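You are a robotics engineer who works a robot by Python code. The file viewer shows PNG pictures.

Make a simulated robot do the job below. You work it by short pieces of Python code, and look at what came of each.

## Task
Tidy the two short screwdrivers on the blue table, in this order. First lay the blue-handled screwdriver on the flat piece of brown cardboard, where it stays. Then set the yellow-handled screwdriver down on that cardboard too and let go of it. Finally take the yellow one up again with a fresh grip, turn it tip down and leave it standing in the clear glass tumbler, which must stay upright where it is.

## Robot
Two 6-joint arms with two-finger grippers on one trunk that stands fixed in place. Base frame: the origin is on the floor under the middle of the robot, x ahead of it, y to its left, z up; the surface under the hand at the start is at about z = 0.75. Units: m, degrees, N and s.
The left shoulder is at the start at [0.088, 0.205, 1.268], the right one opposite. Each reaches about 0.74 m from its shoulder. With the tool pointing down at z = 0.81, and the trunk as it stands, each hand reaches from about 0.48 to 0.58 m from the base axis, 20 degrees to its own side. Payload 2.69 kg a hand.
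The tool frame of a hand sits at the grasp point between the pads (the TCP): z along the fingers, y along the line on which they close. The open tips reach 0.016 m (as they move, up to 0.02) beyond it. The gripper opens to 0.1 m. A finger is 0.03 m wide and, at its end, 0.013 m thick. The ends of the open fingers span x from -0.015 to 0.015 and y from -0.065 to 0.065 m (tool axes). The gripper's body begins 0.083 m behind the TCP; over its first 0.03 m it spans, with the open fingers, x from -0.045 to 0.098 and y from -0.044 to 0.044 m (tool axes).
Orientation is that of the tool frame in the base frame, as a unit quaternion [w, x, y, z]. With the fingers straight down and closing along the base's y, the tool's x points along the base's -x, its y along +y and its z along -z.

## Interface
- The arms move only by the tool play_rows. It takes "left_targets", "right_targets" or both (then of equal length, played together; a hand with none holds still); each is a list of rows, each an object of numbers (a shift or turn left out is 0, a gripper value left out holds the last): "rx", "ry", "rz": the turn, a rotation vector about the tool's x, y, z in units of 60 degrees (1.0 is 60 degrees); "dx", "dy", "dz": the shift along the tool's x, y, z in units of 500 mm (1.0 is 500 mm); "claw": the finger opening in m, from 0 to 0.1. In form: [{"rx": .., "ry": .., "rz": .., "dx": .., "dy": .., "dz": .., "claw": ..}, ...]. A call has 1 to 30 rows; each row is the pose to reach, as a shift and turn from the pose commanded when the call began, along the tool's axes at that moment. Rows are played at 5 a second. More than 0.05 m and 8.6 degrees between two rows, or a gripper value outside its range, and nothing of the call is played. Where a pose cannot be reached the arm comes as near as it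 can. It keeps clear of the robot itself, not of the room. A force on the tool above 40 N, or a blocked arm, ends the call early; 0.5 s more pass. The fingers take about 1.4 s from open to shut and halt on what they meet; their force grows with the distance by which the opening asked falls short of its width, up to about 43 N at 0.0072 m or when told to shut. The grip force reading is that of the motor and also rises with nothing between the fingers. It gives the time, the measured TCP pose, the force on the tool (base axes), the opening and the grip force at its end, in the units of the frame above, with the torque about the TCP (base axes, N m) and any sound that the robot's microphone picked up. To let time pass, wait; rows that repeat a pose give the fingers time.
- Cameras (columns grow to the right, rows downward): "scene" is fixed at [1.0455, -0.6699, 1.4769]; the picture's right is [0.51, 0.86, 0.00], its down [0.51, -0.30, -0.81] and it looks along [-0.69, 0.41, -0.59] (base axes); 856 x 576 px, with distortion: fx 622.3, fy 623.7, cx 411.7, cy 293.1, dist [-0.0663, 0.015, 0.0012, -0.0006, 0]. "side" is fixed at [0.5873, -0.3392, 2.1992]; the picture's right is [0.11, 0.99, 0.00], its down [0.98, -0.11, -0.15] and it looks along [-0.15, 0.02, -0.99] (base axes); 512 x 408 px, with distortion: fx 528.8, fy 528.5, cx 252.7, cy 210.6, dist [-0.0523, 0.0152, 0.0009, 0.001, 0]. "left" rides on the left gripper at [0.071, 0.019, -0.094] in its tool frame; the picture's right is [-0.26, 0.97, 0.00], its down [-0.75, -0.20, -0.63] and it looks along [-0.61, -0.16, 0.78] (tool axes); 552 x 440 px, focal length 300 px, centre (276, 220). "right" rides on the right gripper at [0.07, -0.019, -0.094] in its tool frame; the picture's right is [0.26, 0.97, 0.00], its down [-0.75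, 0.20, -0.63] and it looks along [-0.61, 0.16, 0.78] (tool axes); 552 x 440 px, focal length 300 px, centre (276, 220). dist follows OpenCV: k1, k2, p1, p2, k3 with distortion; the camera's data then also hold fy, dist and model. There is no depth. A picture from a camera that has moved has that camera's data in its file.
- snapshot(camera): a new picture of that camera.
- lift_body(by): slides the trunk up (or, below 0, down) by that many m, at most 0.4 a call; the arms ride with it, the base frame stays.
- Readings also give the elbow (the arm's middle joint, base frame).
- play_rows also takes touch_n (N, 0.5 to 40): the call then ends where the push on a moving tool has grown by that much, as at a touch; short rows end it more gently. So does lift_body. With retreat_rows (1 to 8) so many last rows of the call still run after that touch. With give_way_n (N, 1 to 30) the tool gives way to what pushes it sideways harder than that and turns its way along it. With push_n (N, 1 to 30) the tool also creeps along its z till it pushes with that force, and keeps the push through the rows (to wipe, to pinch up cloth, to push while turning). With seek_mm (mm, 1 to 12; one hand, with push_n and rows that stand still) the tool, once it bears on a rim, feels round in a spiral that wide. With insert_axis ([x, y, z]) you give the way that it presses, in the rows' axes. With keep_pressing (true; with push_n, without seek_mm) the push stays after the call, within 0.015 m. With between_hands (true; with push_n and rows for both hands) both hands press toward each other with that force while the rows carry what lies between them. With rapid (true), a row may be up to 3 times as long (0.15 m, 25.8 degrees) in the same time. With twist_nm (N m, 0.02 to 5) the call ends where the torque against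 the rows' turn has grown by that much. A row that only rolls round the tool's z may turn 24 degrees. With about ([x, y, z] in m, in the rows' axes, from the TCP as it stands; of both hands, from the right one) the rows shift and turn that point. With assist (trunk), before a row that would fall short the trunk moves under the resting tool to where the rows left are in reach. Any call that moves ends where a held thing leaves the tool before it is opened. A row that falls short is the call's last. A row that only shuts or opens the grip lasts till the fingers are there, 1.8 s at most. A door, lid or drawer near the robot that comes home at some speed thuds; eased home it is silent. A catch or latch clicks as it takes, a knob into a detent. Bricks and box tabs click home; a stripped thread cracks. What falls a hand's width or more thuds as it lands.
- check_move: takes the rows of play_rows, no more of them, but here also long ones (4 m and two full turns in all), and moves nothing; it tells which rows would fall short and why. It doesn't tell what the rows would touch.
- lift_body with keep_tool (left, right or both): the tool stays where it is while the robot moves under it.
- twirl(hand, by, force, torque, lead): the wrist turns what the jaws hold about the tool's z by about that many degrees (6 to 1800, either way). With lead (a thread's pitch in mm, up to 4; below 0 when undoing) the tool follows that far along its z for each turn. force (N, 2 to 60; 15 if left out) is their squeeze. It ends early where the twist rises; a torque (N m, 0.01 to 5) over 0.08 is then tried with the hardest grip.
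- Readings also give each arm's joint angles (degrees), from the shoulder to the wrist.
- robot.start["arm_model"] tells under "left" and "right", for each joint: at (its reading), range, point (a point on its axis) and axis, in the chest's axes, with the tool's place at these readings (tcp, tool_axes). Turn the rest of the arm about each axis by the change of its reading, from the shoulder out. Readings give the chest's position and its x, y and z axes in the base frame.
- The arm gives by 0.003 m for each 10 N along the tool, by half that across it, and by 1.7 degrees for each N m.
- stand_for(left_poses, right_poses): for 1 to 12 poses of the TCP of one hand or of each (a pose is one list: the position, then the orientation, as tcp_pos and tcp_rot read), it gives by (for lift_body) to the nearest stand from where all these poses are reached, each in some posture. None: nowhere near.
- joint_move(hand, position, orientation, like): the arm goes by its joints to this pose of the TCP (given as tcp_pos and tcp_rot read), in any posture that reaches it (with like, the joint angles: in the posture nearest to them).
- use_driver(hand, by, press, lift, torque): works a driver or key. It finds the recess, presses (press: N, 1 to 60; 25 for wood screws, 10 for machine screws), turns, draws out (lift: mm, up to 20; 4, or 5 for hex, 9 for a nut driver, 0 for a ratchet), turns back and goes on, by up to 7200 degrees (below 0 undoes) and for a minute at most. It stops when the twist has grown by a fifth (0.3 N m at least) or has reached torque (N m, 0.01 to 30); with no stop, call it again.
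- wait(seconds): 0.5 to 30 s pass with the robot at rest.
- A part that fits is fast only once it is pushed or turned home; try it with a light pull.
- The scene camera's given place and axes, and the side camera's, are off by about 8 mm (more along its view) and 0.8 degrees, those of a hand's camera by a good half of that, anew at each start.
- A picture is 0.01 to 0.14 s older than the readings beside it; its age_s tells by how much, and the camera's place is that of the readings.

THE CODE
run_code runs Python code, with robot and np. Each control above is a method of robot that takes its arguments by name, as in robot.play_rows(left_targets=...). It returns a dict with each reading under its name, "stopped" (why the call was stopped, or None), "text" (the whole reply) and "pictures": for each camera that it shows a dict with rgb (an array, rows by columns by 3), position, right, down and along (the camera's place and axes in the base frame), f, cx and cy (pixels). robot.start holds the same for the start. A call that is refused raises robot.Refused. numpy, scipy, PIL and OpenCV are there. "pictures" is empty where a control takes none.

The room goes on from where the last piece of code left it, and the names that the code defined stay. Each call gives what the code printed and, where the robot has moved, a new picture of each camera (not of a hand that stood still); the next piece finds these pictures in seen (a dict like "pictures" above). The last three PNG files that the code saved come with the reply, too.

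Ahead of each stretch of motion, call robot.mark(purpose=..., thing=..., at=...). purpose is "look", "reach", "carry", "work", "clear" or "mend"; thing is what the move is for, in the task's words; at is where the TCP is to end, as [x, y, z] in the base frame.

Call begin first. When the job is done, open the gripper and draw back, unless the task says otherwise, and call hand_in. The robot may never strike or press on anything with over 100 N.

Request:
begin()

```text
The code runs in /workdir/runs/start0.
t: 0.0
left_tcp_pos: [0.5277, -0.0229, 1.2428]
left_tcp_rot: [-0.001, 0.0, 1.0, 0.001]
left_wrist_force: [0.3, 0.2, 0.8]
left_ft_torque: [0.02, 0.03, -0.02]
left_gripper_width: 0.0999
left_grip_force: 0.0
left_joint angles: [111.2, 4.6, 0.0, 10.1, -156.3, 115.2, -156.9]
left_elbow: [0.3354, 0.1094, 1.3692]
right_tcp_pos: [0.2992, -0.3499, 1.0728]
right_tcp_rot: [0.0, 0.0, 1.0, 0.001]
right_wrist_force: [-1.5, -0.7, 0.8]
right_ft_torque: [-0.01, -0.03, -0.02]
right_gripper_width: 0.1003
right_grip_force: 0.0
right_joint angles: [10.4, 87.4, 0.0, 118.7, -87.2, 99.9, -147.7]
right_elbow: [0.1183, -0.5012, 1.2388]
trunk travel left (down, up): [-0.802, 0.138]
chest position: [0.0001, 0.0008, 1.2436]
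chest axes: [[1.0, 0.0004, -0.0002], [-0.0004, 1.0, 0.0002], [0.0002, -0.0002, 1.0]]
at 0 s; pictures: scene, right, left, side
```

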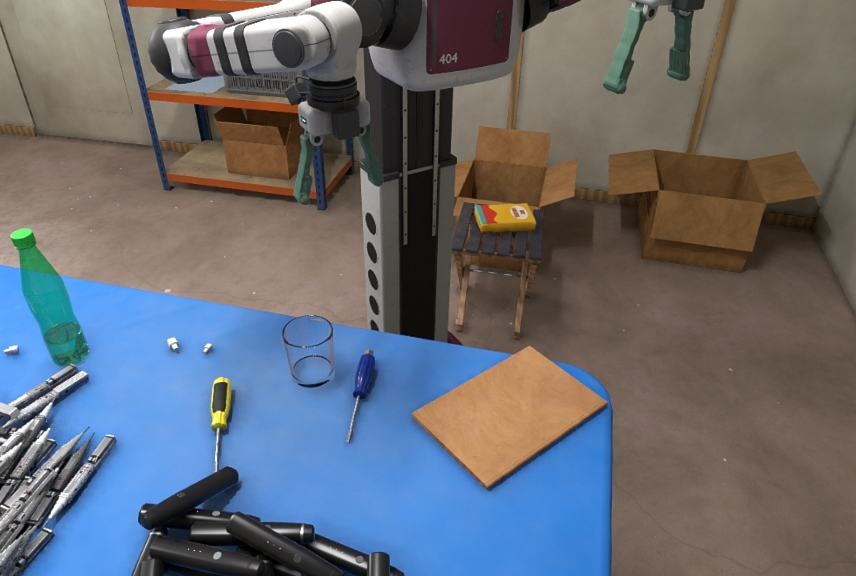

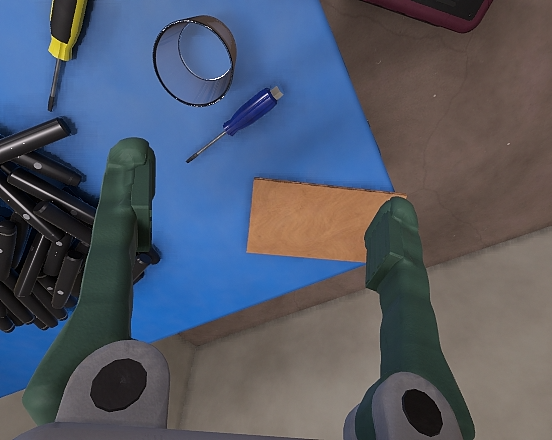

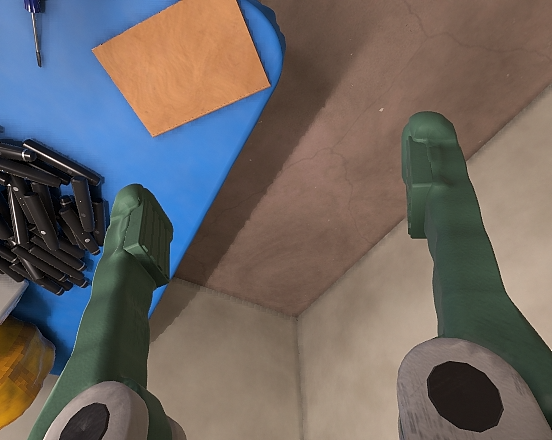

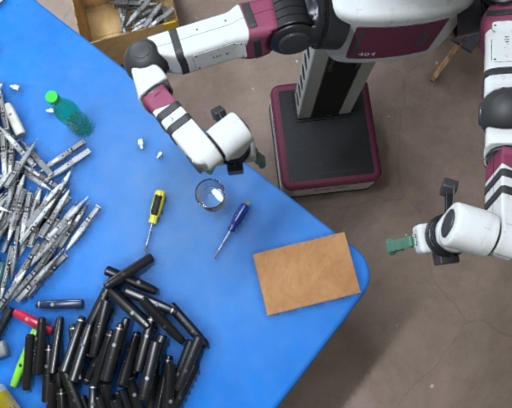

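```python
import cv2, json
from PIL import Image
S=robot.start
print(S.keys())
for k,p in S['pictures'].items():
    print(k,{a:(b if a!='rgb' else b.shape) for a,b in p.items()})
print(S['arm_model'])
print(S['text'])
print([m for m in dir(robot) if not m.startswith('_')])
def crop(p,box,s,name):
    im=Image.fromarray(p['rgb']).crop(box)
    im=im.resize((im.width*s,im.height*s),Image.BICUBIC); im.save(name)
P0=S['pictures']
crop(P0['scene'],(190,300,410,490),5,'a.png')
crop(P0['right'],(30,0,300,180),4,'b.png')
crop(P0['side'],(130,160,270,270),7,'c.png')
```

```text
dict_keys(['stopped', 'text', 't', 'left_tcp_pos', 'left_tcp_rot', 'left_wrist_force', 'left_ft_torque', 'left_gripper_width', 'left_grip_force', 'left_joint angles', 'left_elbow', 'right_tcp_pos', 'right_tcp_rot', 'right_wrist_force', 'right_ft_torque', 'right_gripper_width', 'right_grip_force', 'right_joint angles', 'right_elbow', 'trunk travel left (down, up)', 'chest position', 'chest axes', 'pictures', 'arm_model'])
scene {'position': array([ 1.0455, -0.6699,  1.4769]), 'right': array([0.5101, 0.8601, 0.    ]), 'down': array([ 0.5102, -0.3026, -0.8051]), 'along': array([-0.6925,  0.4107, -0.5931]), 'f': 622.3, 'cx': 411.7, 'cy': 293.1, 'fy': 623.7, 'dist': array([-0.0663,  0.015 ,  0.0012, -0.0006,  0.    ]), 'model': 'radial', 'age_s': 0.11, 'rgb': (576, 856, 3)}
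right {'position': array([ 0.2291, -0.3685,  1.1691]), 'right': array([-2.592e-01,  9.658e-01,  4.000e-04]), 'down': array([0.7494, 0.2009, 0.6309]), 'along': array([ 0.6093,  0.1639, -0.7758]), 'f': 300.2, 'cx': 276.0, 'cy': 220.0, 'age_s': 0.045, 'rgb': (440, 552, 3)}
left {'position': array([ 0.4575, -0.0032,  1.3376]), 'right': array([ 0.2578,  0.9662, -0.0018]), 'down': array([ 0.752 , -0.1994,  0.6283]), 'along': array([ 0.6068, -0.1633, -0.7779]), 'f': 300.2, 'cx': 276.0, 'cy': 220.0, 'age_s': 0.025, 'rgb': (440, 552, 3)}
side {'position': array([ 0.5873, -0.3392,  2.1992]), 'right': array([0.1097, 0.994 , 0.    ]), 'down': array([ 0.9828, -0.1085, -0.1496]), 'along': array([-0.1487,  0.0164, -0.9888]), 'f': 528.8, 'cx': 252.7, 'cy': 210.6, 'fy': 528.5, 'dist': array([-0.0523,  0.0152,  0.0009,  0.001 ,  0.    ]), 'model': 'radial', 'age_s': 0.107, 'rgb': (408, 512, 3)}
{'left': {'at': [111.18, 4.61, 0.0, 10.06, -156.34, 115.16, -156.86], 'range': [[-66.0, 170.0], [-23.0, 147.0], [0.0, 0.0], [2.0, 144.0], [-164.0, 164.0], [-115.0, 115.0], [-172.0, 172.0]], 'point': [[0.0698, 0.1483, 0.0], [0.0875, 0.2049, 0.0247], [0.166, 0.1779, 0.0483], [0.3393, 0.1075, 0.1277], [0.4162, 0.0867, 0.1368], [0.5272, -0.0226, 0.2047], [0.5271, -0.0225, 0.1497]], 'axis': [[0.0, -0.9554, -0.2953], [-0.3615, -0.2754, 0.8908], [0.0, 0.0, 0.0], [-0.203, -0.9092, -0.3634], [-0.8329, 0.3555, -0.4242], [0.3926, 0.9197, 0.0], [0.001, -0.0004, 1.0]], 'slides': [False, False, False, False, False, False, False], 'tcp': [0.527, -0.0225, -0.0003], 'tool_axes': [[-1.0, -0.0004, 0.001], [-0.0004, 1.0, 0.0004], [-0.001, 0.0004, -1.0]]}, 'right': {'at': [10.43, 87.36, 0.0, 118.74, -87.23, 99.86, -147.73], 'range': [[-66.0, 170.0], [-23.0, 147.0], [0.0, 0.0], [2.0, 144.0], [-164.0, 164.0], [-115.0, 115.0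], [-172.0, 172.0]], 'point': [[0.0698, -0.1478, 0.0001], [0.0732, -0.2119, 0.0004], [0.0785, -0.298, -0.0031], [0.118, -0.4973, -0.0065], [0.1952, -0.481, 0.0077], [0.2981, -0.3487, 0.0351], [0.2981, -0.3487, -0.0199]], 'axis': [[0.0, -0.9553, 0.2957], [-0.9835, -0.0535, -0.173], [0.0, 0.0, 0.0], [-0.1704, -0.0504, 0.9841], [0.8328, 0.5264, 0.1712], [-0.5343, 0.8453, -0.0001], [0.0001, -0.0001, -1.0]], 'slides': [False, False, False, False, False, False, False], 'tcp': [0.2981, -0.3487, -0.1699], 'tool_axes': [[-1.0, -0.0003, -0.0001], [-0.0003, 1.0, -0.0001], [0.0001, -0.0001, -1.0]]}}
t: 0.0
left_tcp_pos: [0.5277, -0.0229, 1.2428]
left_tcp_rot: [-0.001, 0.0, 1.0, 0.001]
left_wrist_force: [0.3, 0.2, 0.8]
left_ft_torque: [0.02, 0.03, -0.02]
left_gripper_width: 0.0999
left_grip_force: 0.0
left_joint angles: [111.2, 4.6, 0.0, 10.1, -156.3, 115.2, -156.9]
left_elbow: [0.3354, 0.1094, 1.3692]
right_tcp_pos: [0.2992, -0.3499, 1.0728]
right_tcp_rot: [0.0, 0.0, 1.0, 0.001]
right_wrist_force: [-1.5, -0.7, 0.8]
right_ft_torque: [-0.01, -0.03, -0.02]
right_gripper_width: 0.1003
right_grip_force: 0.0
right_joint angles: [10.4, 87.4, 0.0, 118.7, -87.2, 99.9, -147.7]
right_elbow: [0.1183, -0.5012, 1.2388]
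trunk travel left (down, up): [-0.802, 0.138]
chest position: [0.0001, 0.0008, 1.2436]
chest axes: [[1.0, 0.0004, -0.0002], [-0.0004, 1.0, 0.0002], [0.0002, -0.0002, 1.0]]
['Refused', 'start']
at 0 s; pictures: a.png, b.png, c.png
```

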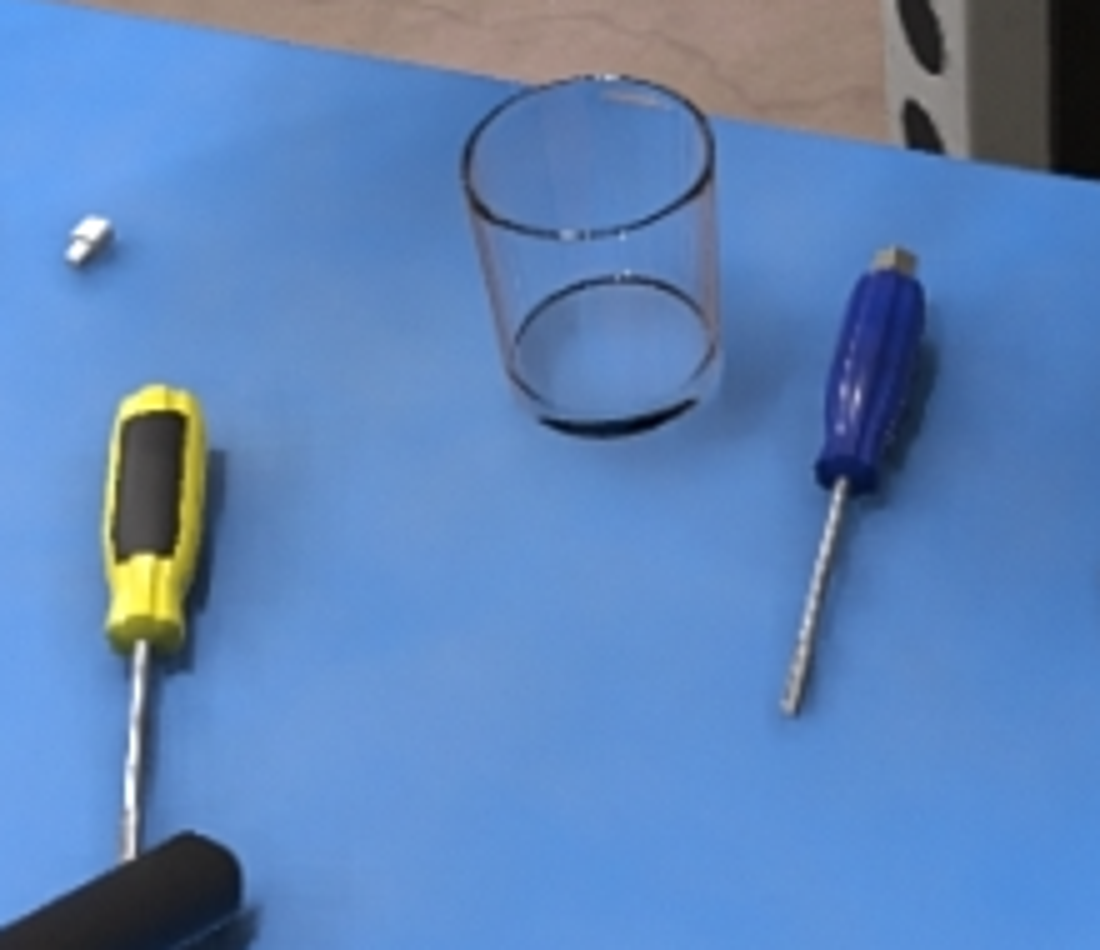

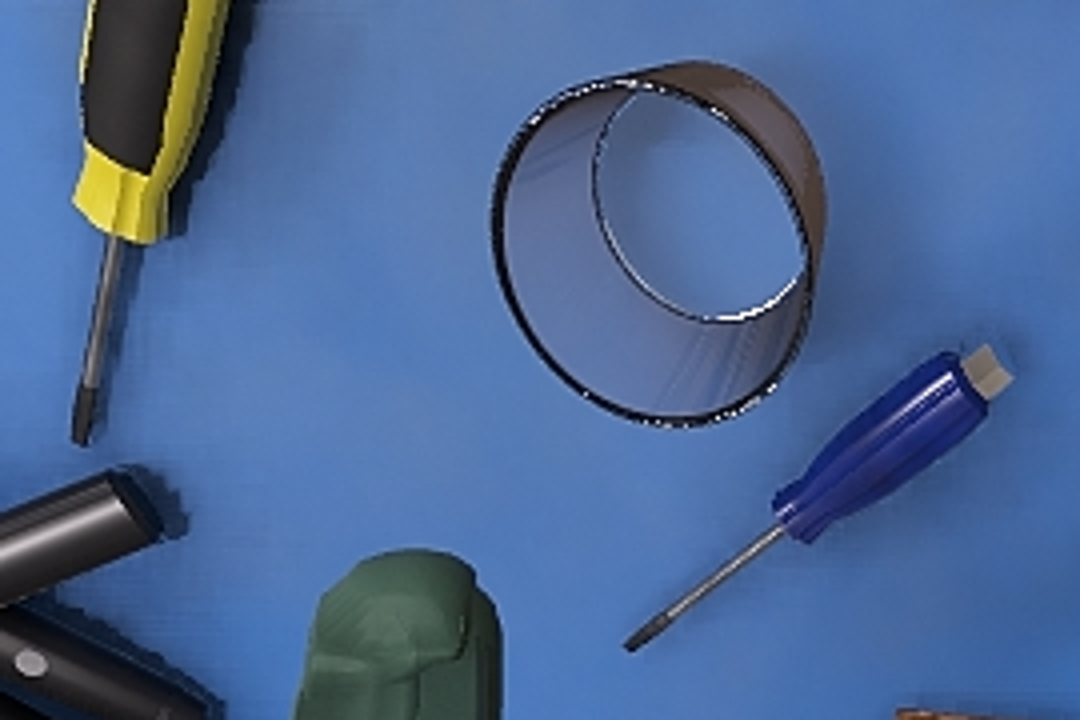

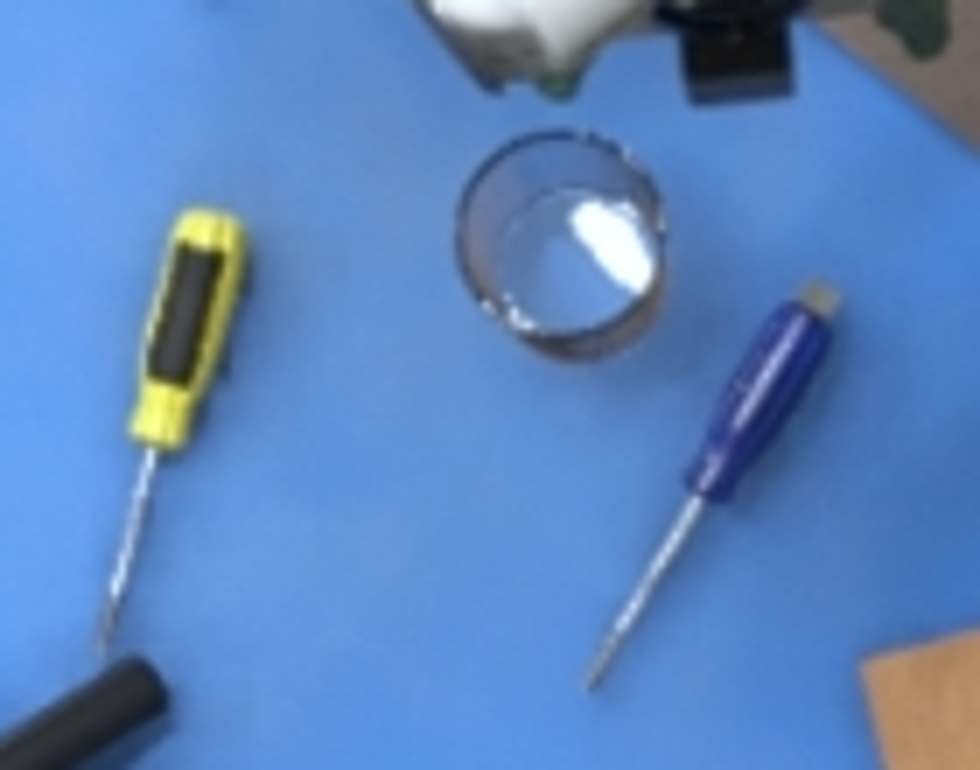

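```python
def mosaic(items,name,h=16,s=8,cols=4):
    from PIL import ImageDraw
    n=len(items); rows=(n+cols-1)//cols
    W=2*h*s
    out=Image.new('RGB',(cols*W,rows*W))
    for i,(p,u,v) in enumerate(items):
        u0=int(round(u))-h; v0=int(round(v))-h
        im=Image.fromarray(p['rgb']).crop((u0,v0,u0+2*h,v0+2*h)).resize((W,W),Image.BICUBIC)
        d=ImageDraw.Draw(im)
        x=(u-u0+.5)*s;y=(v-v0+.5)*s
        d.line([x-10,y,x-3,y],fill='red');d.line([x+3,y,x+10,y],fill='red');d.line([x,y-10,x,y-3],fill='red');d.line([x,y+3,x,y+10],fill='red')
        d.text((2,2),f"{i}: {u:.1f},{v:.1f}",fill='white')
        out.paste(im,((i%cols)*W,(i//cols)*W))
    out.save(name)
sc,sd,rt,lf=P0['scene'],P0['side'],P0['right'],P0['left']
mosaic([(sc,412,413),(sc,529,346),(sc,607,402),(sc,487,487),
(sd,253,255),(sd,344,232),(sd,359.5,291),(sd,267,315),
(rt,254,178),(rt,407,195),(rt,246,252),(lf,91,49),(lf,270,85),(lf,153,136),(lf,40,66),(lf,34,10)],'a.png')
```

```text
at 0 s; pictures: a.png
```

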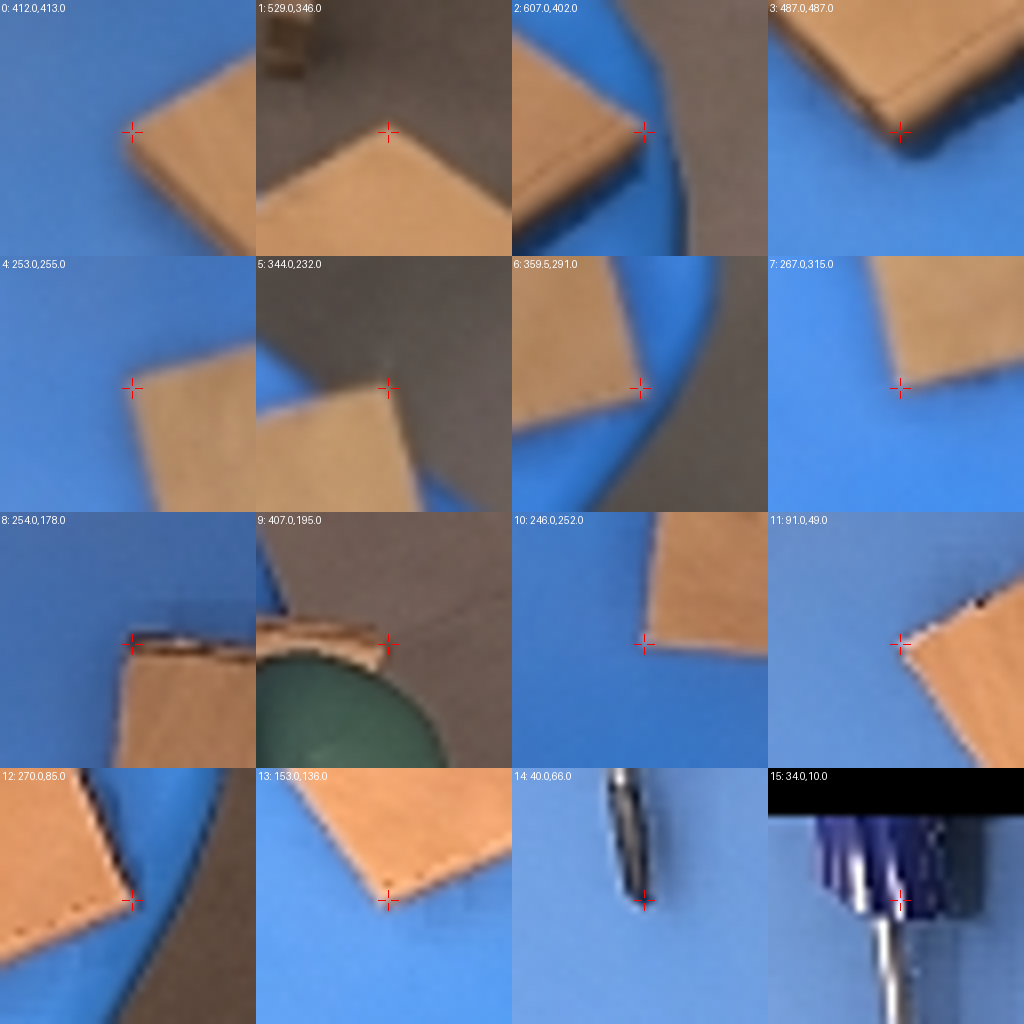

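```python
from scipy.spatial.transform import Rotation as Rot
from scipy.optimize import least_squares
def cam(p,corr=None):
    R=np.array([p['right'],p['down'],p['along']]).T
    U,_,Vt=np.linalg.svd(R); R=U@Vt
    t=np.array(p['position'],float)
    if corr is not None:
        t=t+R@corr[:3]; R=R@Rot.from_rotvec(corr[3:]).as_matrix()
    K=np.array([[p['f'],0,p['cx']],[0,p.get('fy',p['f']),p['cy']],[0,0,1]])
    return R,t,K,np.array(p.get('dist',np.zeros(5)),float)
def proj(p,X,corr=None):
    R,t,K,d=cam(p,corr)
    Xc=(np.atleast_2d(X)-t)@R
    x=Xc[:,0]/Xc[:,2];y=Xc[:,1]/Xc[:,2];r2=x*x+y*y
    k=1+d[0]*r2+d[1]*r2*r2
    xd=x*k+2*d[2]*x*y+d[3]*(r2+2*x*x); yd=y*k+d[2]*(r2+2*y*y)+2*d[3]*x*y
    return np.stack([K[0,0]*xd+K[0,2],K[1,1]*yd+K[1,2]],1)
def ray(p,uv,corr=None):
    R,t,K,d=cam(p,corr)
    n=cv2.undistortPoints(np.array(uv,float).reshape(1,1,2),K,d).ravel()
    v=R@np.array([n[0],n[1],1]); return t,v/np.linalg.norm(v)
def onz(p,uv,z,corr=None):
    t,v=ray(p,uv,corr); return t+v*(z-t[2])/v[2]
obs=[('scene',sc,{'c0':(411.2,413.2),'c1':(529,345),'c2':(607.3,402),'c3':(487,486.5),'bt':(347.5,442.3),'bj':(358.1,395.1),'yj':(218.1,427.5),'bb':(369,351)}),
('side',sd,{'c0':(252.7,254),'c1':(344,231.2),'c2':(360.5,292.3),'c3':(267,315.5),'bt':(213.8,258.1),'bj':(229.9,230.2),'bb':(247.5,200.5),'yt':(144.2,252.6),'yj':(151.5,223.4),'yb':(159.9,189.5)}),
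('right',rt,{'c0':(253.6,178.8),'c1':(407,195),'c3':(246,252.3),'bt':(186.25,161.5),'bj':(226.8,129.7),'bb':(279.3,90.2),'yt':(49.5,110.5),'yj':(58.75,57.5)}),
('left',lf,{'c0':(91,49.4),'c2':(270.3,85.6),'c3':(152.6,136.6),'bt':(39.5,66.5),'bj':(32,11)})]
obs[0][2]['yb']=(222,379.5)
names=['c0','c1','c2','c3','bt','bj','bb','yt','yj','yb']
cams=['scene','side','right','left']
def BA(obs,names,X0):
    def res(x):
        C={c:x[6*i:6*i+6] for i,c in enumerate(cams)}
        X={n:x[24+3*i:27+3*i] for i,n in enumerate(names)}
        r=[]
        for c,p,o in obs:
            for n,uv in o.items():
                if n in X: r+=list((proj(p,X[n],C[c])[0]-uv)/(0.6 if n[0]=='c' else 1.0))
        for c in cams:
            s=1 if c in('scene','side') else .6
            r+=list(C[c][:3]/(np.array([.005,.005,.008])*s))+list(C[c][3:]/np.radians(.5*s))
        for n in ['c1','c2','c3']: r.append((X[n][2]-X['c0'][2])/0.0005)
        return np.array(r)
    x0=np.concatenate([np.zeros(24)]+[X0[n] for n in names])
    s=least_squares(res,x0,x_scale=0.01)
    C={c:s.x[6*i:6*i+6] for i,c in enumerate(cams)}
    X={n:s.x[24+3*i:27+3*i] for i,n in enumerate(names)}
    cov=np.linalg.inv(s.jac.T@s.jac); sdv=np.sqrt(np.diag(cov))
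    for i,n in enumerate(names): print(n,X[n].round(4),sdv[24+3*i:27+3*i].round(4))
    for c in cams: print(c,C[c][:3].round(4),np.degrees(C[c][3:]).round(2))
    print('cost',s.cost,len(s.fun),np.abs(s.fun).max())
    return C,X
X0={n:onz(sd,obs[1][2][n],.76) for n in names}
C,X=BA(obs,names,X0)
for a,b in [('c0','c1'),('c1','c2'),('c2','c3'),('c3','c0'),('bt','bj'),('bj','bb'),('yt','yj'),('yj','yb')]: print(a,b,np.linalg.norm(X[a]-X[b]).round(4), np.degrees(np.arctan2(*(X[a]-X[b])[[1,0]])).round(1))
```

```text
c0 [ 0.4773 -0.3355  0.7544] [0.003  0.0027 0.0048]
c1 [ 0.4428 -0.0783  0.7543] [0.0032 0.0032 0.0048]
c2 [ 0.6123 -0.0558  0.7543] [0.0033 0.0031 0.0048]
c3 [ 0.6454 -0.3137  0.7544] [0.0033 0.0028 0.0048]
bt [ 0.4768 -0.4435  0.7503] [0.0032 0.003  0.005 ]
bj [ 0.4061 -0.3903  0.7579] [0.0031 0.0029 0.005 ]
bb [ 0.3318 -0.3331  0.7683] [0.0031 0.0029 0.0053]
yt [ 0.4422 -0.6298  0.7567] [0.0038 0.0045 0.0066]
yj [ 0.3661 -0.6026  0.7627] [0.0032 0.0037 0.005 ]
yb [ 0.2745 -0.5695  0.7676] [0.0049 0.0037 0.0067]
scene [-0.0002  0.0033  0.0056] [-0.19 -0.18 -0.49]
side [-0.0012 -0.0016  0.0009] [ 0.36 -0.26 -0.11]
right [ 0.0017 -0.0012 -0.0062] [0.1  0.19 0.12]
left [0.0003 0.0029 0.0049] [-0.36  0.06 -0.  ]
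cost 6.811892777118321 91 1.2998558400508518
c0 c1 0.2595 -82.4
c1 c2 0.1711 -172.4
c2 c3 0.26 97.3
c3 c0 0.1695 7.4
bt bj 0.0887 -37.0
bj bb 0.0944 -37.6
yt yj 0.0811 -19.6
yj yb 0.0975 -19.9
at 0 s; pictures: none, as the robot has not moved
```

```python
def fromcrop(pts,o,s): return np.array(pts)/s+np.array(o)-.5
rim={'scene':fromcrop([(465,170),(490,112),(540,85),(600,76),(660,86),(700,118),(712,155),(695,195),(640,226),(570,236),(510,226),(477,204)],(190,300),5),
'right':fromcrop([(497,220),(510,160),(545,112),(620,84),(700,104),(770,165),(812,250),(810,320),(772,388),(680,423),(590,395),(520,315)],(30,0),4),
'side':fromcrop([(459,235),(485,168),(560,133),(630,157),(663,230),(640,300),(565,338),(490,308)],(130,160),7)}
base={'scene':fromcrop([(512,360),(545,302),(620,279),(690,298),(715,340),(530,400)],(190,300),5),
'right':fromcrop([(595,170),(610,120),(612,245),(665,303),(725,320),(785,295)],(30,0),4)}
PP={'scene':sc,'right':rt,'side':sd}
def fitcirc(d,x0):
    def res(x):
        r=[]
        for c,pts in d.items():
            for uv in pts: r.append(np.linalg.norm(onz(PP[c],uv,x[2],C[c])[:2]-x[:2])-x[3])
        return np.array(r)
    s=least_squares(res,x0); print(s.x.round(4),s.fun.std().round(5)); return s.x
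G=fitcirc(rim,[.33,-.43,.84,.04]); Gb=fitcirc(base,[.33,-.43,.76,.035])
# widths
def dist(p,c,a,b,z): return np.linalg.norm(onz(p,a,z,C[c])-onz(p,b,z,C[c]))
print('yellow w',dist(sd,'side',*fromcrop([(150,305),(235,325)],(130,160),7),.765),dist(rt,'right',*fromcrop([(82,40),(215,60)],(30,0),4),.765),dist(sc,'scene',*fromcrop([(103,490),(207,495)],(190,300),5),.765))
print('blue w',dist(sd,'side',*fromcrop([(733,375),(790,410)],(130,160),7),.765),dist(sc,'scene',*fromcrop([(829,360),(912,375)],(190,300),5),.765))
for n,uv in dict(pen_end=(151,258),pen2=(105,285),plug=(159.5,155),plug2=(141,144),bottle=(83,127),pen3=(205,343),pen4=(175,308)).items(): print(n,onz(sd,uv,.77,C['side']).round(3))
print('bottle top',onz(sd,(51,97),.97,C['side']))
crop(sd,(0,0,512,408),2,'a.png'); crop(sc,(120,0,440,240),3,'b.png')
```

```text
[ 0.313  -0.4295  0.8398  0.039 ] 0.00083
[ 0.3129 -0.4303  0.7566  0.0337] 0.0003
yellow w 0.03481986625464472 0.03537145630875251 0.033216686503421994
blue w 0.026336669988793786 0.028218846679666395
pen_end [ 0.46 -0.61  0.77]
pen2 [ 0.52  -0.739  0.77 ]
plug [ 0.176 -0.564  0.77 ]
plug2 [ 0.139 -0.613  0.77 ]
bottle [ 0.07  -0.774  0.77 ]
pen3 [ 0.699 -0.485  0.77 ]
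pen4 [ 0.6   -0.556  0.77 ]
bottle top [ 0.05618578 -0.78898589  0.97      ]
at 0 s; pictures: a.png, b.png
```

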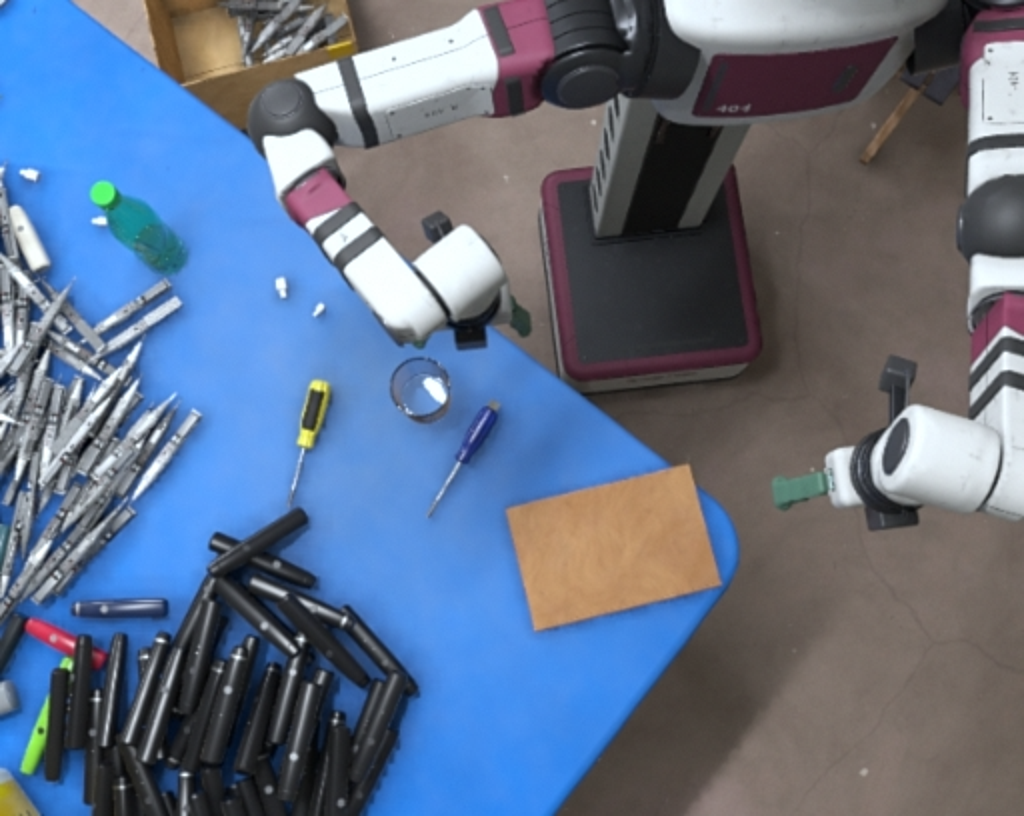

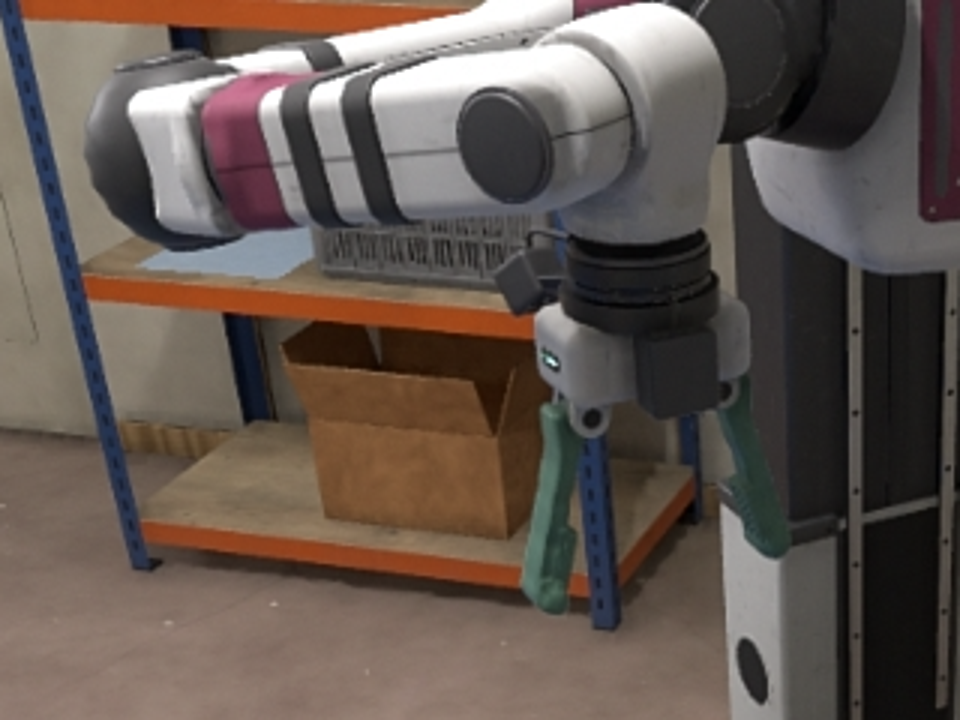

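```python
AM=S['arm_model']['right']
q_at=np.array(AM['at']); RNG=np.array(AM['range']); PT=np.array(AM['point']); AX=np.array(AM['axis'])
idx=[0,1,3,4,5,6]
def fk(q,chest_z,full=False):
    R=np.eye(3);t=np.zeros(3);pts=[]
    for i in idx:
        pts.append(R@PT[i]+t)
        Ri=Rot.from_rotvec(AX[i]/np.linalg.norm(AX[i])*np.radians(q[i]-q_at[i])).as_matrix()
        t=t+R@(PT[i]-Ri@PT[i]); R=R@Ri
    o=np.array([0,0.0,chest_z])
    p=R@np.array(AM['tcp'])+t+o; Rt=R@np.array(AM['tool_axes']).T
    return (p,Rt,np.array(pts)+o) if full else (p,Rt)
def ik(p,R,chest_z,q0):
    def res(x):
        q=np.zeros(7);q[idx]=x
        pp,RR=fk(q,chest_z)
        return np.concatenate([pp-p,.2*Rot.from_matrix(R.T@RR).as_rotvec()])
    x0=np.clip(np.array(q0)[idx],RNG[idx,0]+.01,RNG[idx,1]-.01)
    s=least_squares(res,x0,bounds=(RNG[idx,0],RNG[idx,1]))
    q=np.zeros(7);q[idx]=s.x
    return q,np.linalg.norm(s.fun)
Rd=np.diag([-1.,1,-1])
def ori(head,pitch=0,roll=0):
    # head: heading of tool -x; pitch>0 turns tool -x downward
    return Rot.from_euler('z',head,degrees=True).as_matrix()@Rot.from_euler('y',pitch,degrees=True).as_matrix()@Rot.from_euler('x',roll,degrees=True).as_matrix()@Rd
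def quat(R):
    x,y,z,w=Rot.from_matrix(R).as_quat(); return [w,x,y,z]
def mat(q): return Rot.from_quat([q[1],q[2],q[3],q[0]]).as_matrix()
np.set_printoptions(suppress=True,linewidth=160)
for dz in [-.10,-.13,-.16]:
    cz=1.2436+dz; print('dz',dz); q=q_at
    for n,p,R in [('blue',(.372,-.364,.77),ori(-37)),('blue up',(.372,-.364,.87),ori(-37)),('bplace',(.572,-.163,.775),ori(-83)),('yel',(.325,-.588,.77),ori(-20)),('yplace',(.503,-.175,.775),ori(-83)),('yregrip-20',(.503,-.175,.775),ori(-83,-20))]+[(f'glass {h} {pt}',(.313,-.43,.89),ori(h,pt)) for pt in (60,75,90) for h in (-60,-83,-110,-140)]:
        q,e=ik(np.array(p),R,cz,q); print('  ',n,q.round(0),round(e,4),fk(q,cz,True)[2][[2,4]].round(2).tolist())
```

```text
dz -0.1
   blue [   9.   46.    0.   92. -133.  100. -139.] 0.0 [[0.14, -0.42, 0.95], [0.37, -0.36, 0.98]]
   blue up [  16.   58.    0.  100. -119.  110. -129.] 0.0 [[0.16, -0.45, 1.01], [0.37, -0.36, 1.07]]
   bplace [  58.   13.    0.   30. -164.   86.  -94.] 0.0038 [[0.34, -0.23, 1.02], [0.57, -0.17, 0.98]]
   yel [  -3.   69.    0.   69. -117.   75. -172.] 0.0475 [[0.09, -0.48, 1.04], [0.31, -0.53, 0.98]]
   yplace [  37.   14.    0.   70. -164.  106.  -90.] 0.004 [[0.28, -0.26, 0.94], [0.5, -0.18, 0.98]]
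   yregrip-20 [  36.   16.    0.   74. -164.  108.  -91.] 0.0705 [[0.27, -0.27, 0.94], [0.5, -0.19, 0.99]]
   glass -60 60 [   6.   65.    0.   59.  -75.  115. -134.] 0.0603 [[0.12, -0.47, 1.03], [0.34, -0.56, 1.02]]
   glass -83 60 [   7.   64.    0.   47.  -69.  115. -127.] 0.0138 [[0.12, -0.47, 1.02], [0.32, -0.6, 1.0]]
   glass -110 60 [ -14.   69.    0.   64.  -45.   88. -113.] 0.0 [[0.05, -0.48, 1.04], [0.25, -0.6, 0.99]]
   glass -140 60 [ -46.   79.    0.   97.   -8.   40. -122.] 0.0 [[-0.02, -0.49, 1.12], [0.18, -0.54, 0.99]]
   glass -60 75 [   2.   63.    0.   58.  -66.  115. -130.] 0.093 [[0.11, -0.47, 1.01], [0.32, -0.57, 1.0]]
   glass -83 75 [   3.   60.    0.   46.  -58.  115. -125.] 0.0415 [[0.11, -0.46, 1.0], [0.3, -0.6, 0.97]]
   glass -110 75 [  -7.   60.    0.   49.  -42.  102. -119.] 0.0 [[0.07, -0.46, 1.0], [0.25, -0.62, 0.94]]
   glass -140 75 [ -37.   64.    0.   87.  -12.   54. -124.] 0.0 [[-0.04, -0.46, 1.04], [0.16, -0.56, 0.94]]
   glass -60 90 [  -1.   59.    0.   58.  -55.  115. -122.] 0.1225 [[0.09, -0.46, 1.0], [0.3, -0.57, 0.97]]
   glass -83 90 [   0.   56.    0.   47.  -48.  115. -120.] 0.0669 [[0.1, -0.45, 0.98], [0.28, -0.6, 0.93]]
   glass -110 90 [   1.   53.    0.   33.  -39.  115. -123.] 0.003 [[0.1, -0.44, 0.97], [0.24, -0.62, 0.89]]
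   glass -140 90 [ -29.   53.    0.   76.  -11.   69. -128.] 0.0 [[-0.03, -0.44, 0.99], [0.16, -0.56, 0.89]]
dz -0.13
   blue [  11.   50.    0.   95. -129.  103. -136.] 0.0 [[0.15, -0.43, 0.94], [0.37, -0.36, 0.97]]
   blue up [  19.   61.    0.  101. -114.  113. -127.] 0.0 [[0.17, -0.46, 0.99], [0.37, -0.36, 1.07]]
   bplace [  56.   14.    0.   39. -164.   95.  -93.] 0.0025 [[0.34, -0.23, 0.99], [0.57, -0.17, 0.98]]
   yel [  -4.   73.    0.   70. -112.   77. -172.] 0.0433 [[0.09, -0.49, 1.03], [0.31, -0.54, 0.98]]
   yplace [  39.   14.    0.   74. -164.  112.  -89.] 0.0003 [[0.28, -0.26, 0.92], [0.5, -0.18, 0.98]]
   yregrip-20 [  38.   16.    0.   78. -164.  114.  -90.] 0.0665 [[0.28, -0.27, 0.92], [0.5, -0.19, 0.99]]
   glass -60 60 [   4.   69.    0.   63.  -69.  115. -130.] 0.0612 [[0.11, -0.48, 1.01], [0.33, -0.56, 1.02]]
   glass -83 60 [   5.   67.    0.   52.  -63.  115. -122.] 0.0135 [[0.12, -0.48, 1.01], [0.32, -0.6, 1.0]]
   glass -110 60 [ -18.   74.    0.   69.  -38.   86. -112.] 0.0 [[0.04, -0.49, 1.04], [0.25, -0.6, 0.99]]
   glass -140 60 [ -60.   96.    0.  104.   25.   42. -147.] 0.0099 [[0.02, -0.49, 1.16], [0.18, -0.55, 0.98]]
   glass -60 75 [ -66.  131.    0.   79.   -2.   89. -168.] 0.1122 [[0.17, -0.45, 1.22], [0.33, -0.54, 1.07]]
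   glass -83 75 [ -66.  119.    0.   85.    9.   81. -157.] 0.0916 [[0.12, -0.48, 1.21], [0.27, -0.57, 1.05]]
   glass -110 75 [ -66.  108.    0.   94.   20.   68. -153.] 0.0581 [[0.07, -0.49, 1.19], [0.21, -0.58, 1.01]]
   glass -140 75 [ -45.   73.    0.   94.    1.   51. -131.] 0.0 [[-0.04, -0.48, 1.06], [0.16, -0.56, 0.94]]
   glass -60 90 [  -2.   62.    0.   62.  -49.  115. -117.] 0.1186 [[0.09, -0.47, 0.98], [0.3, -0.57, 0.96]]
   glass -83 90 [  -1.   59.    0.   51.  -42.  115. -116.] 0.0612 [[0.09, -0.46, 0.96], [0.28, -0.6, 0.93]]
   glass -110 90 [  -2.   56.    0.   42.  -33.  112. -118.] 0.0 [[0.09, -0.45, 0.95], [0.24, -0.62, 0.89]]
   glass -140 90 [ -34.   59.    0.   84.   -4.   64. -129.] 0.0 [[-0.04, -0.45, 0.99], [0.16, -0.56, 0.89]]
dz -0.16
   blue [  13.   53.    0.   98. -125.  107. -133.] 0.0 [[0.15, -0.44, 0.92], [0.37, -0.36, 0.97]]
   blue up [  22.   64.    0.  102. -110.  115. -124.] 0.001 [[0.18, -0.46, 0.98], [0.37, -0.36, 1.07]]
   bplace [  57.   14.    0.   45. -164.  101.  -91.] 0.0002 [[0.34, -0.24, 0.96], [0.57, -0.16, 0.98]]
   yel [  -4.   77.    0.   72. -107.   79. -172.] 0.0399 [[0.09, -0.49, 1.02], [0.31, -0.54, 0.98]]
   yplace [  41.   16.    0.   76. -161.  115.  -88.] 0.007 [[0.29, -0.26, 0.9], [0.5, -0.18, 0.98]]
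   yregrip-20 [  40.   17.    0.   80. -164.  115.  -89.] 0.0642 [[0.29, -0.27, 0.89], [0.5, -0.18, 0.98]]
   glass -60 60 [   3.   73.    0.   66.  -63.  115. -127.] 0.0618 [[0.11, -0.49, 1.0], [0.33, -0.56, 1.02]]
   glass -83 60 [   5.   71.    0.   55.  -58.  115. -118.] 0.0133 [[0.11, -0.48, 0.99], [0.32, -0.6, 1.0]]
   glass -110 60 [ -23.   81.    0.   73.  -31.   83. -112.] 0.0 [[0.04, -0.5, 1.04], [0.25, -0.6, 0.99]]
   glass -140 60 [ -59.   97.    0.  100.   23.   49. -142.] 0.0288 [[0.02, -0.49, 1.13], [0.19, -0.57, 0.96]]
   glass -60 75 [ -66.  132.    0.   76.   -1.   96. -167.] 0.0979 [[0.17, -0.45, 1.19], [0.34, -0.55, 1.05]]
   glass -83 75 [ -66.  121.    0.   81.   10.   88. -157.] 0.0764 [[0.13, -0.48, 1.18], [0.28, -0.58, 1.03]]
   glass -110 75 [ -66.  110.    0.   90.   22.   75. -152.] 0.0411 [[0.07, -0.49, 1.16], [0.22, -0.59, 0.99]]
   glass -140 75 [ -66.   98.    0.  106.   40.   56. -161.] 0.0006 [[0.02, -0.49, 1.14], [0.16, -0.56, 0.94]]
   glass -60 90 [ -66.  129.    0.   78.    1.  101. -165.] 0.133 [[0.16, -0.46, 1.19], [0.33, -0.55, 1.04]]
   glass -83 90 [ -66.  117.    0.   85.   13.   92. -155.] 0.1089 [[0.11, -0.48, 1.17], [0.26, -0.59, 1.01]]
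   glass -110 90 [ -66.  105.    0.   94.   25.   78. -153.] 0.0718 [[0.06, -0.49, 1.15], [0.2, -0.59, 0.97]]
   glass -140 90 [ -40.   67.    0.   91.    6.   61. -134.] 0.0 [[-0.04, -0.47, 1.0], [0.16, -0.56, 0.89]]
at 0 s; pictures: none, as the robot has not moved
```

```python
for dz in [-.10,-.12,-.14]:
    cz=1.2436+dz; print('dz',dz); q=q_at
    for n,p,R in [('blue',(.372,-.364,.77),ori(-37)),('blue up',(.39,-.35,.87),ori(-37)),('mid',(.48,-.27,.85),ori(-60)),('bplace up',(.572,-.173,.83),ori(-83)),('bplace',(.572,-.173,.775),ori(-83)),('mid',(.48,-.42,.89),ori(-150)),('yel up',(.325,-.588,.88),ori(-200)),('yel',(.325,-.588,.77),ori(-200)),('mid',(.43,-.47,.89),ori(-160)),('yplace up',(.51,-.245,.83),ori(-83)),('yplace',(.51,-.245,.775),ori(-83)),('yregrip',(.51,-.245,.775),ori(-83,25)),('yregrip up',(.51,-.26,.85),ori(-83,20)),('mid',(.45,-.33,.95),ori(-70,-25))]+[(f'glass {h} {pt} {z}',(.313,-.43,z),ori(h,pt)) for h in (-83,-60,-40,-20) for pt in (-55,-65) for z in (1.0,.885)]:
        q,e=ik(np.array(p),R,cz,q); print('  ',n,q.round(0),round(e,4),fk(q,cz,True)[2][[2,4]].round(2).tolist())
```

```text
s -83 -65 0.885 [  -6.   66.    0.  136. -164.  115.  -80.] 0.0688 [[0.08, -0.48, 1.03], [0.25, -0.31, 1.02]]
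   glass -60 -55 1.0 [   9.   89.    0.  144. -135.  115.  -78.] 0.0106 [[0.11, -0.5, 1.14], [0.24, -0.29, 1.12]]
   glass -60 -55 0.885 [  -9.   67.    0.  142. -164.  108.  -90.] 0.0184 [[0.06, -0.48, 1.03], [0.23, -0.3, 1.02]]
   glass -60 -65 1.0 [   6.   87.    0.  144. -145.  115.  -81.] 0.0337 [[0.11, -0.5, 1.13], [0.24, -0.3, 1.11]]
   glass -60 -65 0.885 [ -11.   71.    0.  143. -164.  106.  -87.] 0.0476 [[0.06, -0.48, 1.05], [0.22, -0.3, 1.03]]
   glass -40 -55 1.0 [ -19.  131.    0.  144. -138.   67.  -53.] 0.0223 [[0.13, -0.43, 1.32], [0.21, -0.32, 1.12]]
   glass -40 -55 0.885 [ -22.   81.    0.  143. -164.   83.  -87.] 0.0118 [[0.04, -0.5, 1.1], [0.19, -0.33, 1.02]]
   glass -40 -65 1.0 [ -18.  122.    0.  144. -146.   75.  -58.] 0.042 [[0.11, -0.46, 1.29], [0.21, -0.33, 1.11]]
   glass -40 -65 0.885 [ -21.   83.    0.  144. -164.   85.  -86.] 0.0431 [[0.05, -0.5, 1.11], [0.19, -0.32, 1.02]]
   glass -20 -55 1.0 [ -25.  133.    0.  144. -153.   60.  -55.] 0.053 [[0.14, -0.43, 1.32], [0.21, -0.34, 1.11]]
   glass -20 -55 0.885 [ -31.   96.    0.  139. -164.   59.  -85.] 0.0277 [[0.05, -0.5, 1.17], [0.18, -0.36, 1.02]]
   glass -20 -65 1.0 [ -28.  126.    0.  144. -164.   65.  -55.] 0.0622 [[0.13, -0.45, 1.29], [0.21, -0.35, 1.09]]
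   glass -20 -65 0.885 [ -27.   92.    0.  140. -164.   64.  -89.] 0.056 [[0.05, -0.5, 1.15], [0.19, -0.35, 1.02]]
dz -0.12
   blue [  10.   49.    0.   94. -131.  102. -137.] 0.0 [[0.14, -0.43, 0.94], [0.37, -0.36, 0.97]]
   blue up [  22.   55.    0.   99. -120.  115. -128.] 0.0018 [[0.19, -0.44, 0.99], [0.39, -0.35, 1.07]]
   mid [  36.   34.    0.   83. -142.  115. -112.] 0.0168 [[0.26, -0.35, 0.95], [0.47, -0.28, 1.05]]
   bplace up [  57.   16.    0.   48. -163.  104.  -92.] 0.0 [[0.34, -0.24, 1.0], [0.57, -0.17, 1.04]]
   bplace [  56.   14.    0.   37. -164.   93.  -94.] 0.0013 [[0.34, -0.24, 1.0], [0.57, -0.17, 0.98]]
   mid [  40.   53.    0.   65. -134.  112.  -39.] 0.0 [[0.25, -0.42, 1.02], [0.48, -0.42, 1.1]]
   yel up [  4.  83.   0.  59. -98.  89. -10.] 0.0 [[0.11, -0.5, 1.09], [0.32, -0.59, 1.08]]
   yel [   6.   68.    0.   49. -111.   81.  -16.] 0.0 [[0.12, -0.48, 1.02], [0.32, -0.59, 0.97]]
   mid [  29.   64.    0.   69. -122.  108.  -31.] 0.0 [[0.2, -0.46, 1.04], [0.43, -0.47, 1.09]]
   yplace up [  42.   26.    0.   74. -153.  115.  -92.] 0.0012 [[0.29, -0.31, 0.96], [0.51, -0.25, 1.03]]
   yplace [  38.   23.    0.   68. -157.  106.  -94.] 0.0 [[0.28, -0.3, 0.94], [0.51, -0.25, 0.98]]
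   yregrip [  40.   31.    0.   48. -129.   97. -104.] 0.0 [[0.28, -0.33, 0.96], [0.52, -0.33, 0.96]]
   yregrip up [  43.   35.    0.   60. -128.  109.  -95.] 0.0 [[0.29, -0.35, 0.98], [0.52, -0.33, 1.04]]
   mid [  30.   56.    0.  110. -134.  115.  -95.] 0.0578 [[0.22, -0.44, 1.01], [0.38, -0.31, 1.12]]
   glass -83 -55 1.0 [  11.   97.    0.  137. -122.  115.  -63.] 0.0454 [[0.11, -0.5, 1.17], [0.25, -0.31, 1.14]]
   glass -83 -55 0.885 [  -4.   67.    0.  136. -161.  115.  -79.] 0.0488 [[0.08, -0.48, 1.01], [0.26, -0.31, 1.01]]
   glass -83 -65 1.0 [   7.   99.    0.  141. -130.  115.  -62.] 0.063 [[0.1, -0.5, 1.17], [0.24, -0.3, 1.12]]
   glass -83 -65 0.885 [  -6.   69.    0.  138. -164.  115.  -79.] 0.067 [[0.08, -0.48, 1.02], [0.25, -0.31, 1.01]]
   glass -60 -55 1.0 [  12.   93.    0.  144. -130.  115.  -76.] 0.0083 [[0.12, -0.5, 1.14], [0.24, -0.29, 1.12]]
   glass -60 -55 0.885 [  -7.   67.    0.  144. -164.  112.  -90.] 0.0101 [[0.07, -0.48, 1.01], [0.23, -0.29, 1.01]]
   glass -60 -65 1.0 [   9.   92.    0.  144. -139.  115.  -79.] 0.0318 [[0.11, -0.5, 1.14], [0.24, -0.3, 1.11]]
   glass -60 -65 0.885 [  -9.   72.    0.  144. -164.  109.  -87.] 0.0395 [[0.07, -0.49, 1.03], [0.22, -0.3, 1.02]]
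   glass -40 -55 1.0 [ -15.  135.    0.  144. -133.   67.  -53.] 0.0245 [[0.13, -0.42, 1.32], [0.22, -0.31, 1.12]]
   glass -40 -55 0.885 [ -22.   85.    0.  144. -164.   83.  -84.] 0.0077 [[0.05, -0.5, 1.1], [0.19, -0.33, 1.0]]
   glass -40 -65 1.0 [ -17.  132.    0.  144. -141.   72.  -52.] 0.0416 [[0.13, -0.43, 1.3], [0.22, -0.32, 1.11]]
   glass -40 -65 0.885 [ -20.   85.    0.  144. -164.   85.  -84.] 0.0364 [[0.05, -0.5, 1.1], [0.2, -0.33, 1.01]]
   glass -20 -55 1.0 [ -19.  134.    0.  144. -144.   60.  -59.] 0.0595 [[0.13, -0.42, 1.31], [0.22, -0.33, 1.11]]
   glass -20 -55 0.885 [ -31.  103.    0.  142. -164.   62.  -78.] 0.027 [[0.07, -0.49, 1.18], [0.18, -0.35, 1.02]]
   glass -20 -65 1.0 [ -24.  131.    0.  144. -157.   65.  -54.] 0.0683 [[0.13, -0.44, 1.29], [0.21, -0.34, 1.09]]
   glass -20 -65 0.885 [ -26.   97.    0.  144. -164.   68.  -83.] 0.0524 [[0.06, -0.5, 1.15], [0.19, -0.34, 1.02]]
dz -0.14
   blue [  11.   51.    0.   96. -128.  105. -135.] 0.0 [[0.15, -0.43, 0.93], [0.37, -0.36, 0.97]]
   blue up [  23.   58.    0.  100. -116.  115. -126.] 0.0059 [[0.19, -0.45, 0.98], [0.38, -0.35, 1.07]]
   mid [  36.   36.    0.   84. -138.  115. -110.] 0.025 [[0.26, -0.36, 0.94], [0.47, -0.29, 1.04]]
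   bplace up [  58.   17.    0.   50. -162.  107.  -91.] 0.0 [[0.35, -0.24, 0.99], [0.57, -0.17, 1.03]]
   bplace [  56.   15.    0.   42. -164.   97.  -93.] 0.0 [[0.34, -0.24, 0.98], [0.57, -0.17, 0.98]]
   mid [  42.   55.    0.   65. -133.  114.  -39.] 0.0 [[0.26, -0.42, 1.01], [0.48, -0.42, 1.09]]
   yel up [  4.  86.   0.  59. -96.  91.  -9.] 0.0 [[0.11, -0.5, 1.08], [0.32, -0.59, 1.08]]
   yel [   6.   71.    0.   52. -108.   83.  -14.] 0.0 [[0.12, -0.48, 1.01], [0.32, -0.59, 0.97]]
   mid [  31.   66.    0.   69. -121.  110.  -31.] 0.0 [[0.2, -0.46, 1.03], [0.43, -0.47, 1.09]]
   yplace up [  43.   28.    0.   74. -150.  115.  -91.] 0.0111 [[0.29, -0.32, 0.94], [0.51, -0.25, 1.03]]
   yplace [  39.   24.    0.   71. -156.  110.  -93.] 0.0 [[0.28, -0.31, 0.92], [0.51, -0.25, 0.98]]
   yregrip [  40.   32.    0.   51. -127.  100. -102.] 0.0 [[0.28, -0.34, 0.94], [0.52, -0.33, 0.96]]
   yregrip up [  44.   36.    0.   61. -127.  111.  -94.] 0.0 [[0.29, -0.35, 0.97], [0.52, -0.33, 1.04]]
   mid [  32.   59.    0.  110. -129.  115.  -93.] 0.0619 [[0.22, -0.44, 1.0], [0.37, -0.31, 1.12]]
   glass -83 -55 1.0 [  14.  100.    0.  136. -118.  115.  -63.] 0.0438 [[0.11, -0.49, 1.16], [0.25, -0.3, 1.14]]
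   glass -83 -55 0.885 [  -2.   75.    0.  136. -150.  115.  -72.] 0.0505 [[0.09, -0.49, 1.03], [0.26, -0.31, 1.02]]
   glass -83 -65 1.0 [  10.  103.    0.  141. -125.  115.  -61.] 0.0606 [[0.1, -0.49, 1.17], [0.24, -0.3, 1.12]]
   glass -83 -65 0.885 [  -6.   71.    0.  140. -164.  115.  -78.] 0.067 [[0.08, -0.48, 1.01], [0.24, -0.31, 1.0]]
   glass -60 -55 1.0 [  16.   96.    0.  144. -126.  115.  -75.] 0.0051 [[0.12, -0.49, 1.14], [0.23, -0.29, 1.12]]
   glass -60 -55 0.885 [  -4.   69.    0.  144. -162.  115.  -91.] 0.0083 [[0.08, -0.48, 1.0], [0.24, -0.29, 1.01]]
   glass -60 -65 1.0 [  13.   96.    0.  144. -133.  115.  -77.] 0.0289 [[0.11, -0.5, 1.14], [0.24, -0.29, 1.11]]
   glass -60 -65 0.885 [  -6.   72.    0.  144. -164.  112.  -89.] 0.034 [[0.08, -0.49, 1.01], [0.23, -0.3, 1.0]]
   glass -40 -55 1.0 [  -9.  135.    0.  144. -127.   69.  -58.] 0.0273 [[0.12, -0.42, 1.3], [0.22, -0.31, 1.12]]
   glass -40 -55 0.885 [ -21.   94.    0.  144. -158.   81.  -77.] 0.0134 [[0.06, -0.5, 1.12], [0.2, -0.33, 1.01]]
   glass -40 -65 1.0 [ -14.  137.    0.  144. -135.   70.  -51.] 0.0408 [[0.13, -0.41, 1.3], [0.22, -0.31, 1.11]]
   glass -40 -65 0.885 [ -20.   89.    0.  144. -164.   84.  -81.] 0.0338 [[0.06, -0.5, 1.1], [0.2, -0.33, 1.0]]
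   glass -20 -55 1.0 [ -13.  135.    0.  144. -137.   61.  -64.] 0.065 [[0.12, -0.42, 1.3], [0.22, -0.32, 1.11]]
   glass -20 -55 0.885 [ -31.  110.    0.  144. -164.   62.  -70.] 0.0274 [[0.09, -0.49, 1.19], [0.18, -0.35, 1.01]]
   glass -20 -65 1.0 [ -17.  133.    0.  144. -147.   64.  -58.] 0.0729 [[0.13, -0.43, 1.29], [0.22, -0.33, 1.09]]
   glass -20 -65 0.885 [ -26.  102.    0.  144. -164.   68.  -78.] 0.0501 [[0.07, -0.5, 1.16], [0.19, -0.35, 1.01]]
at 0 s; pictures: none, as the robot has not moved
```

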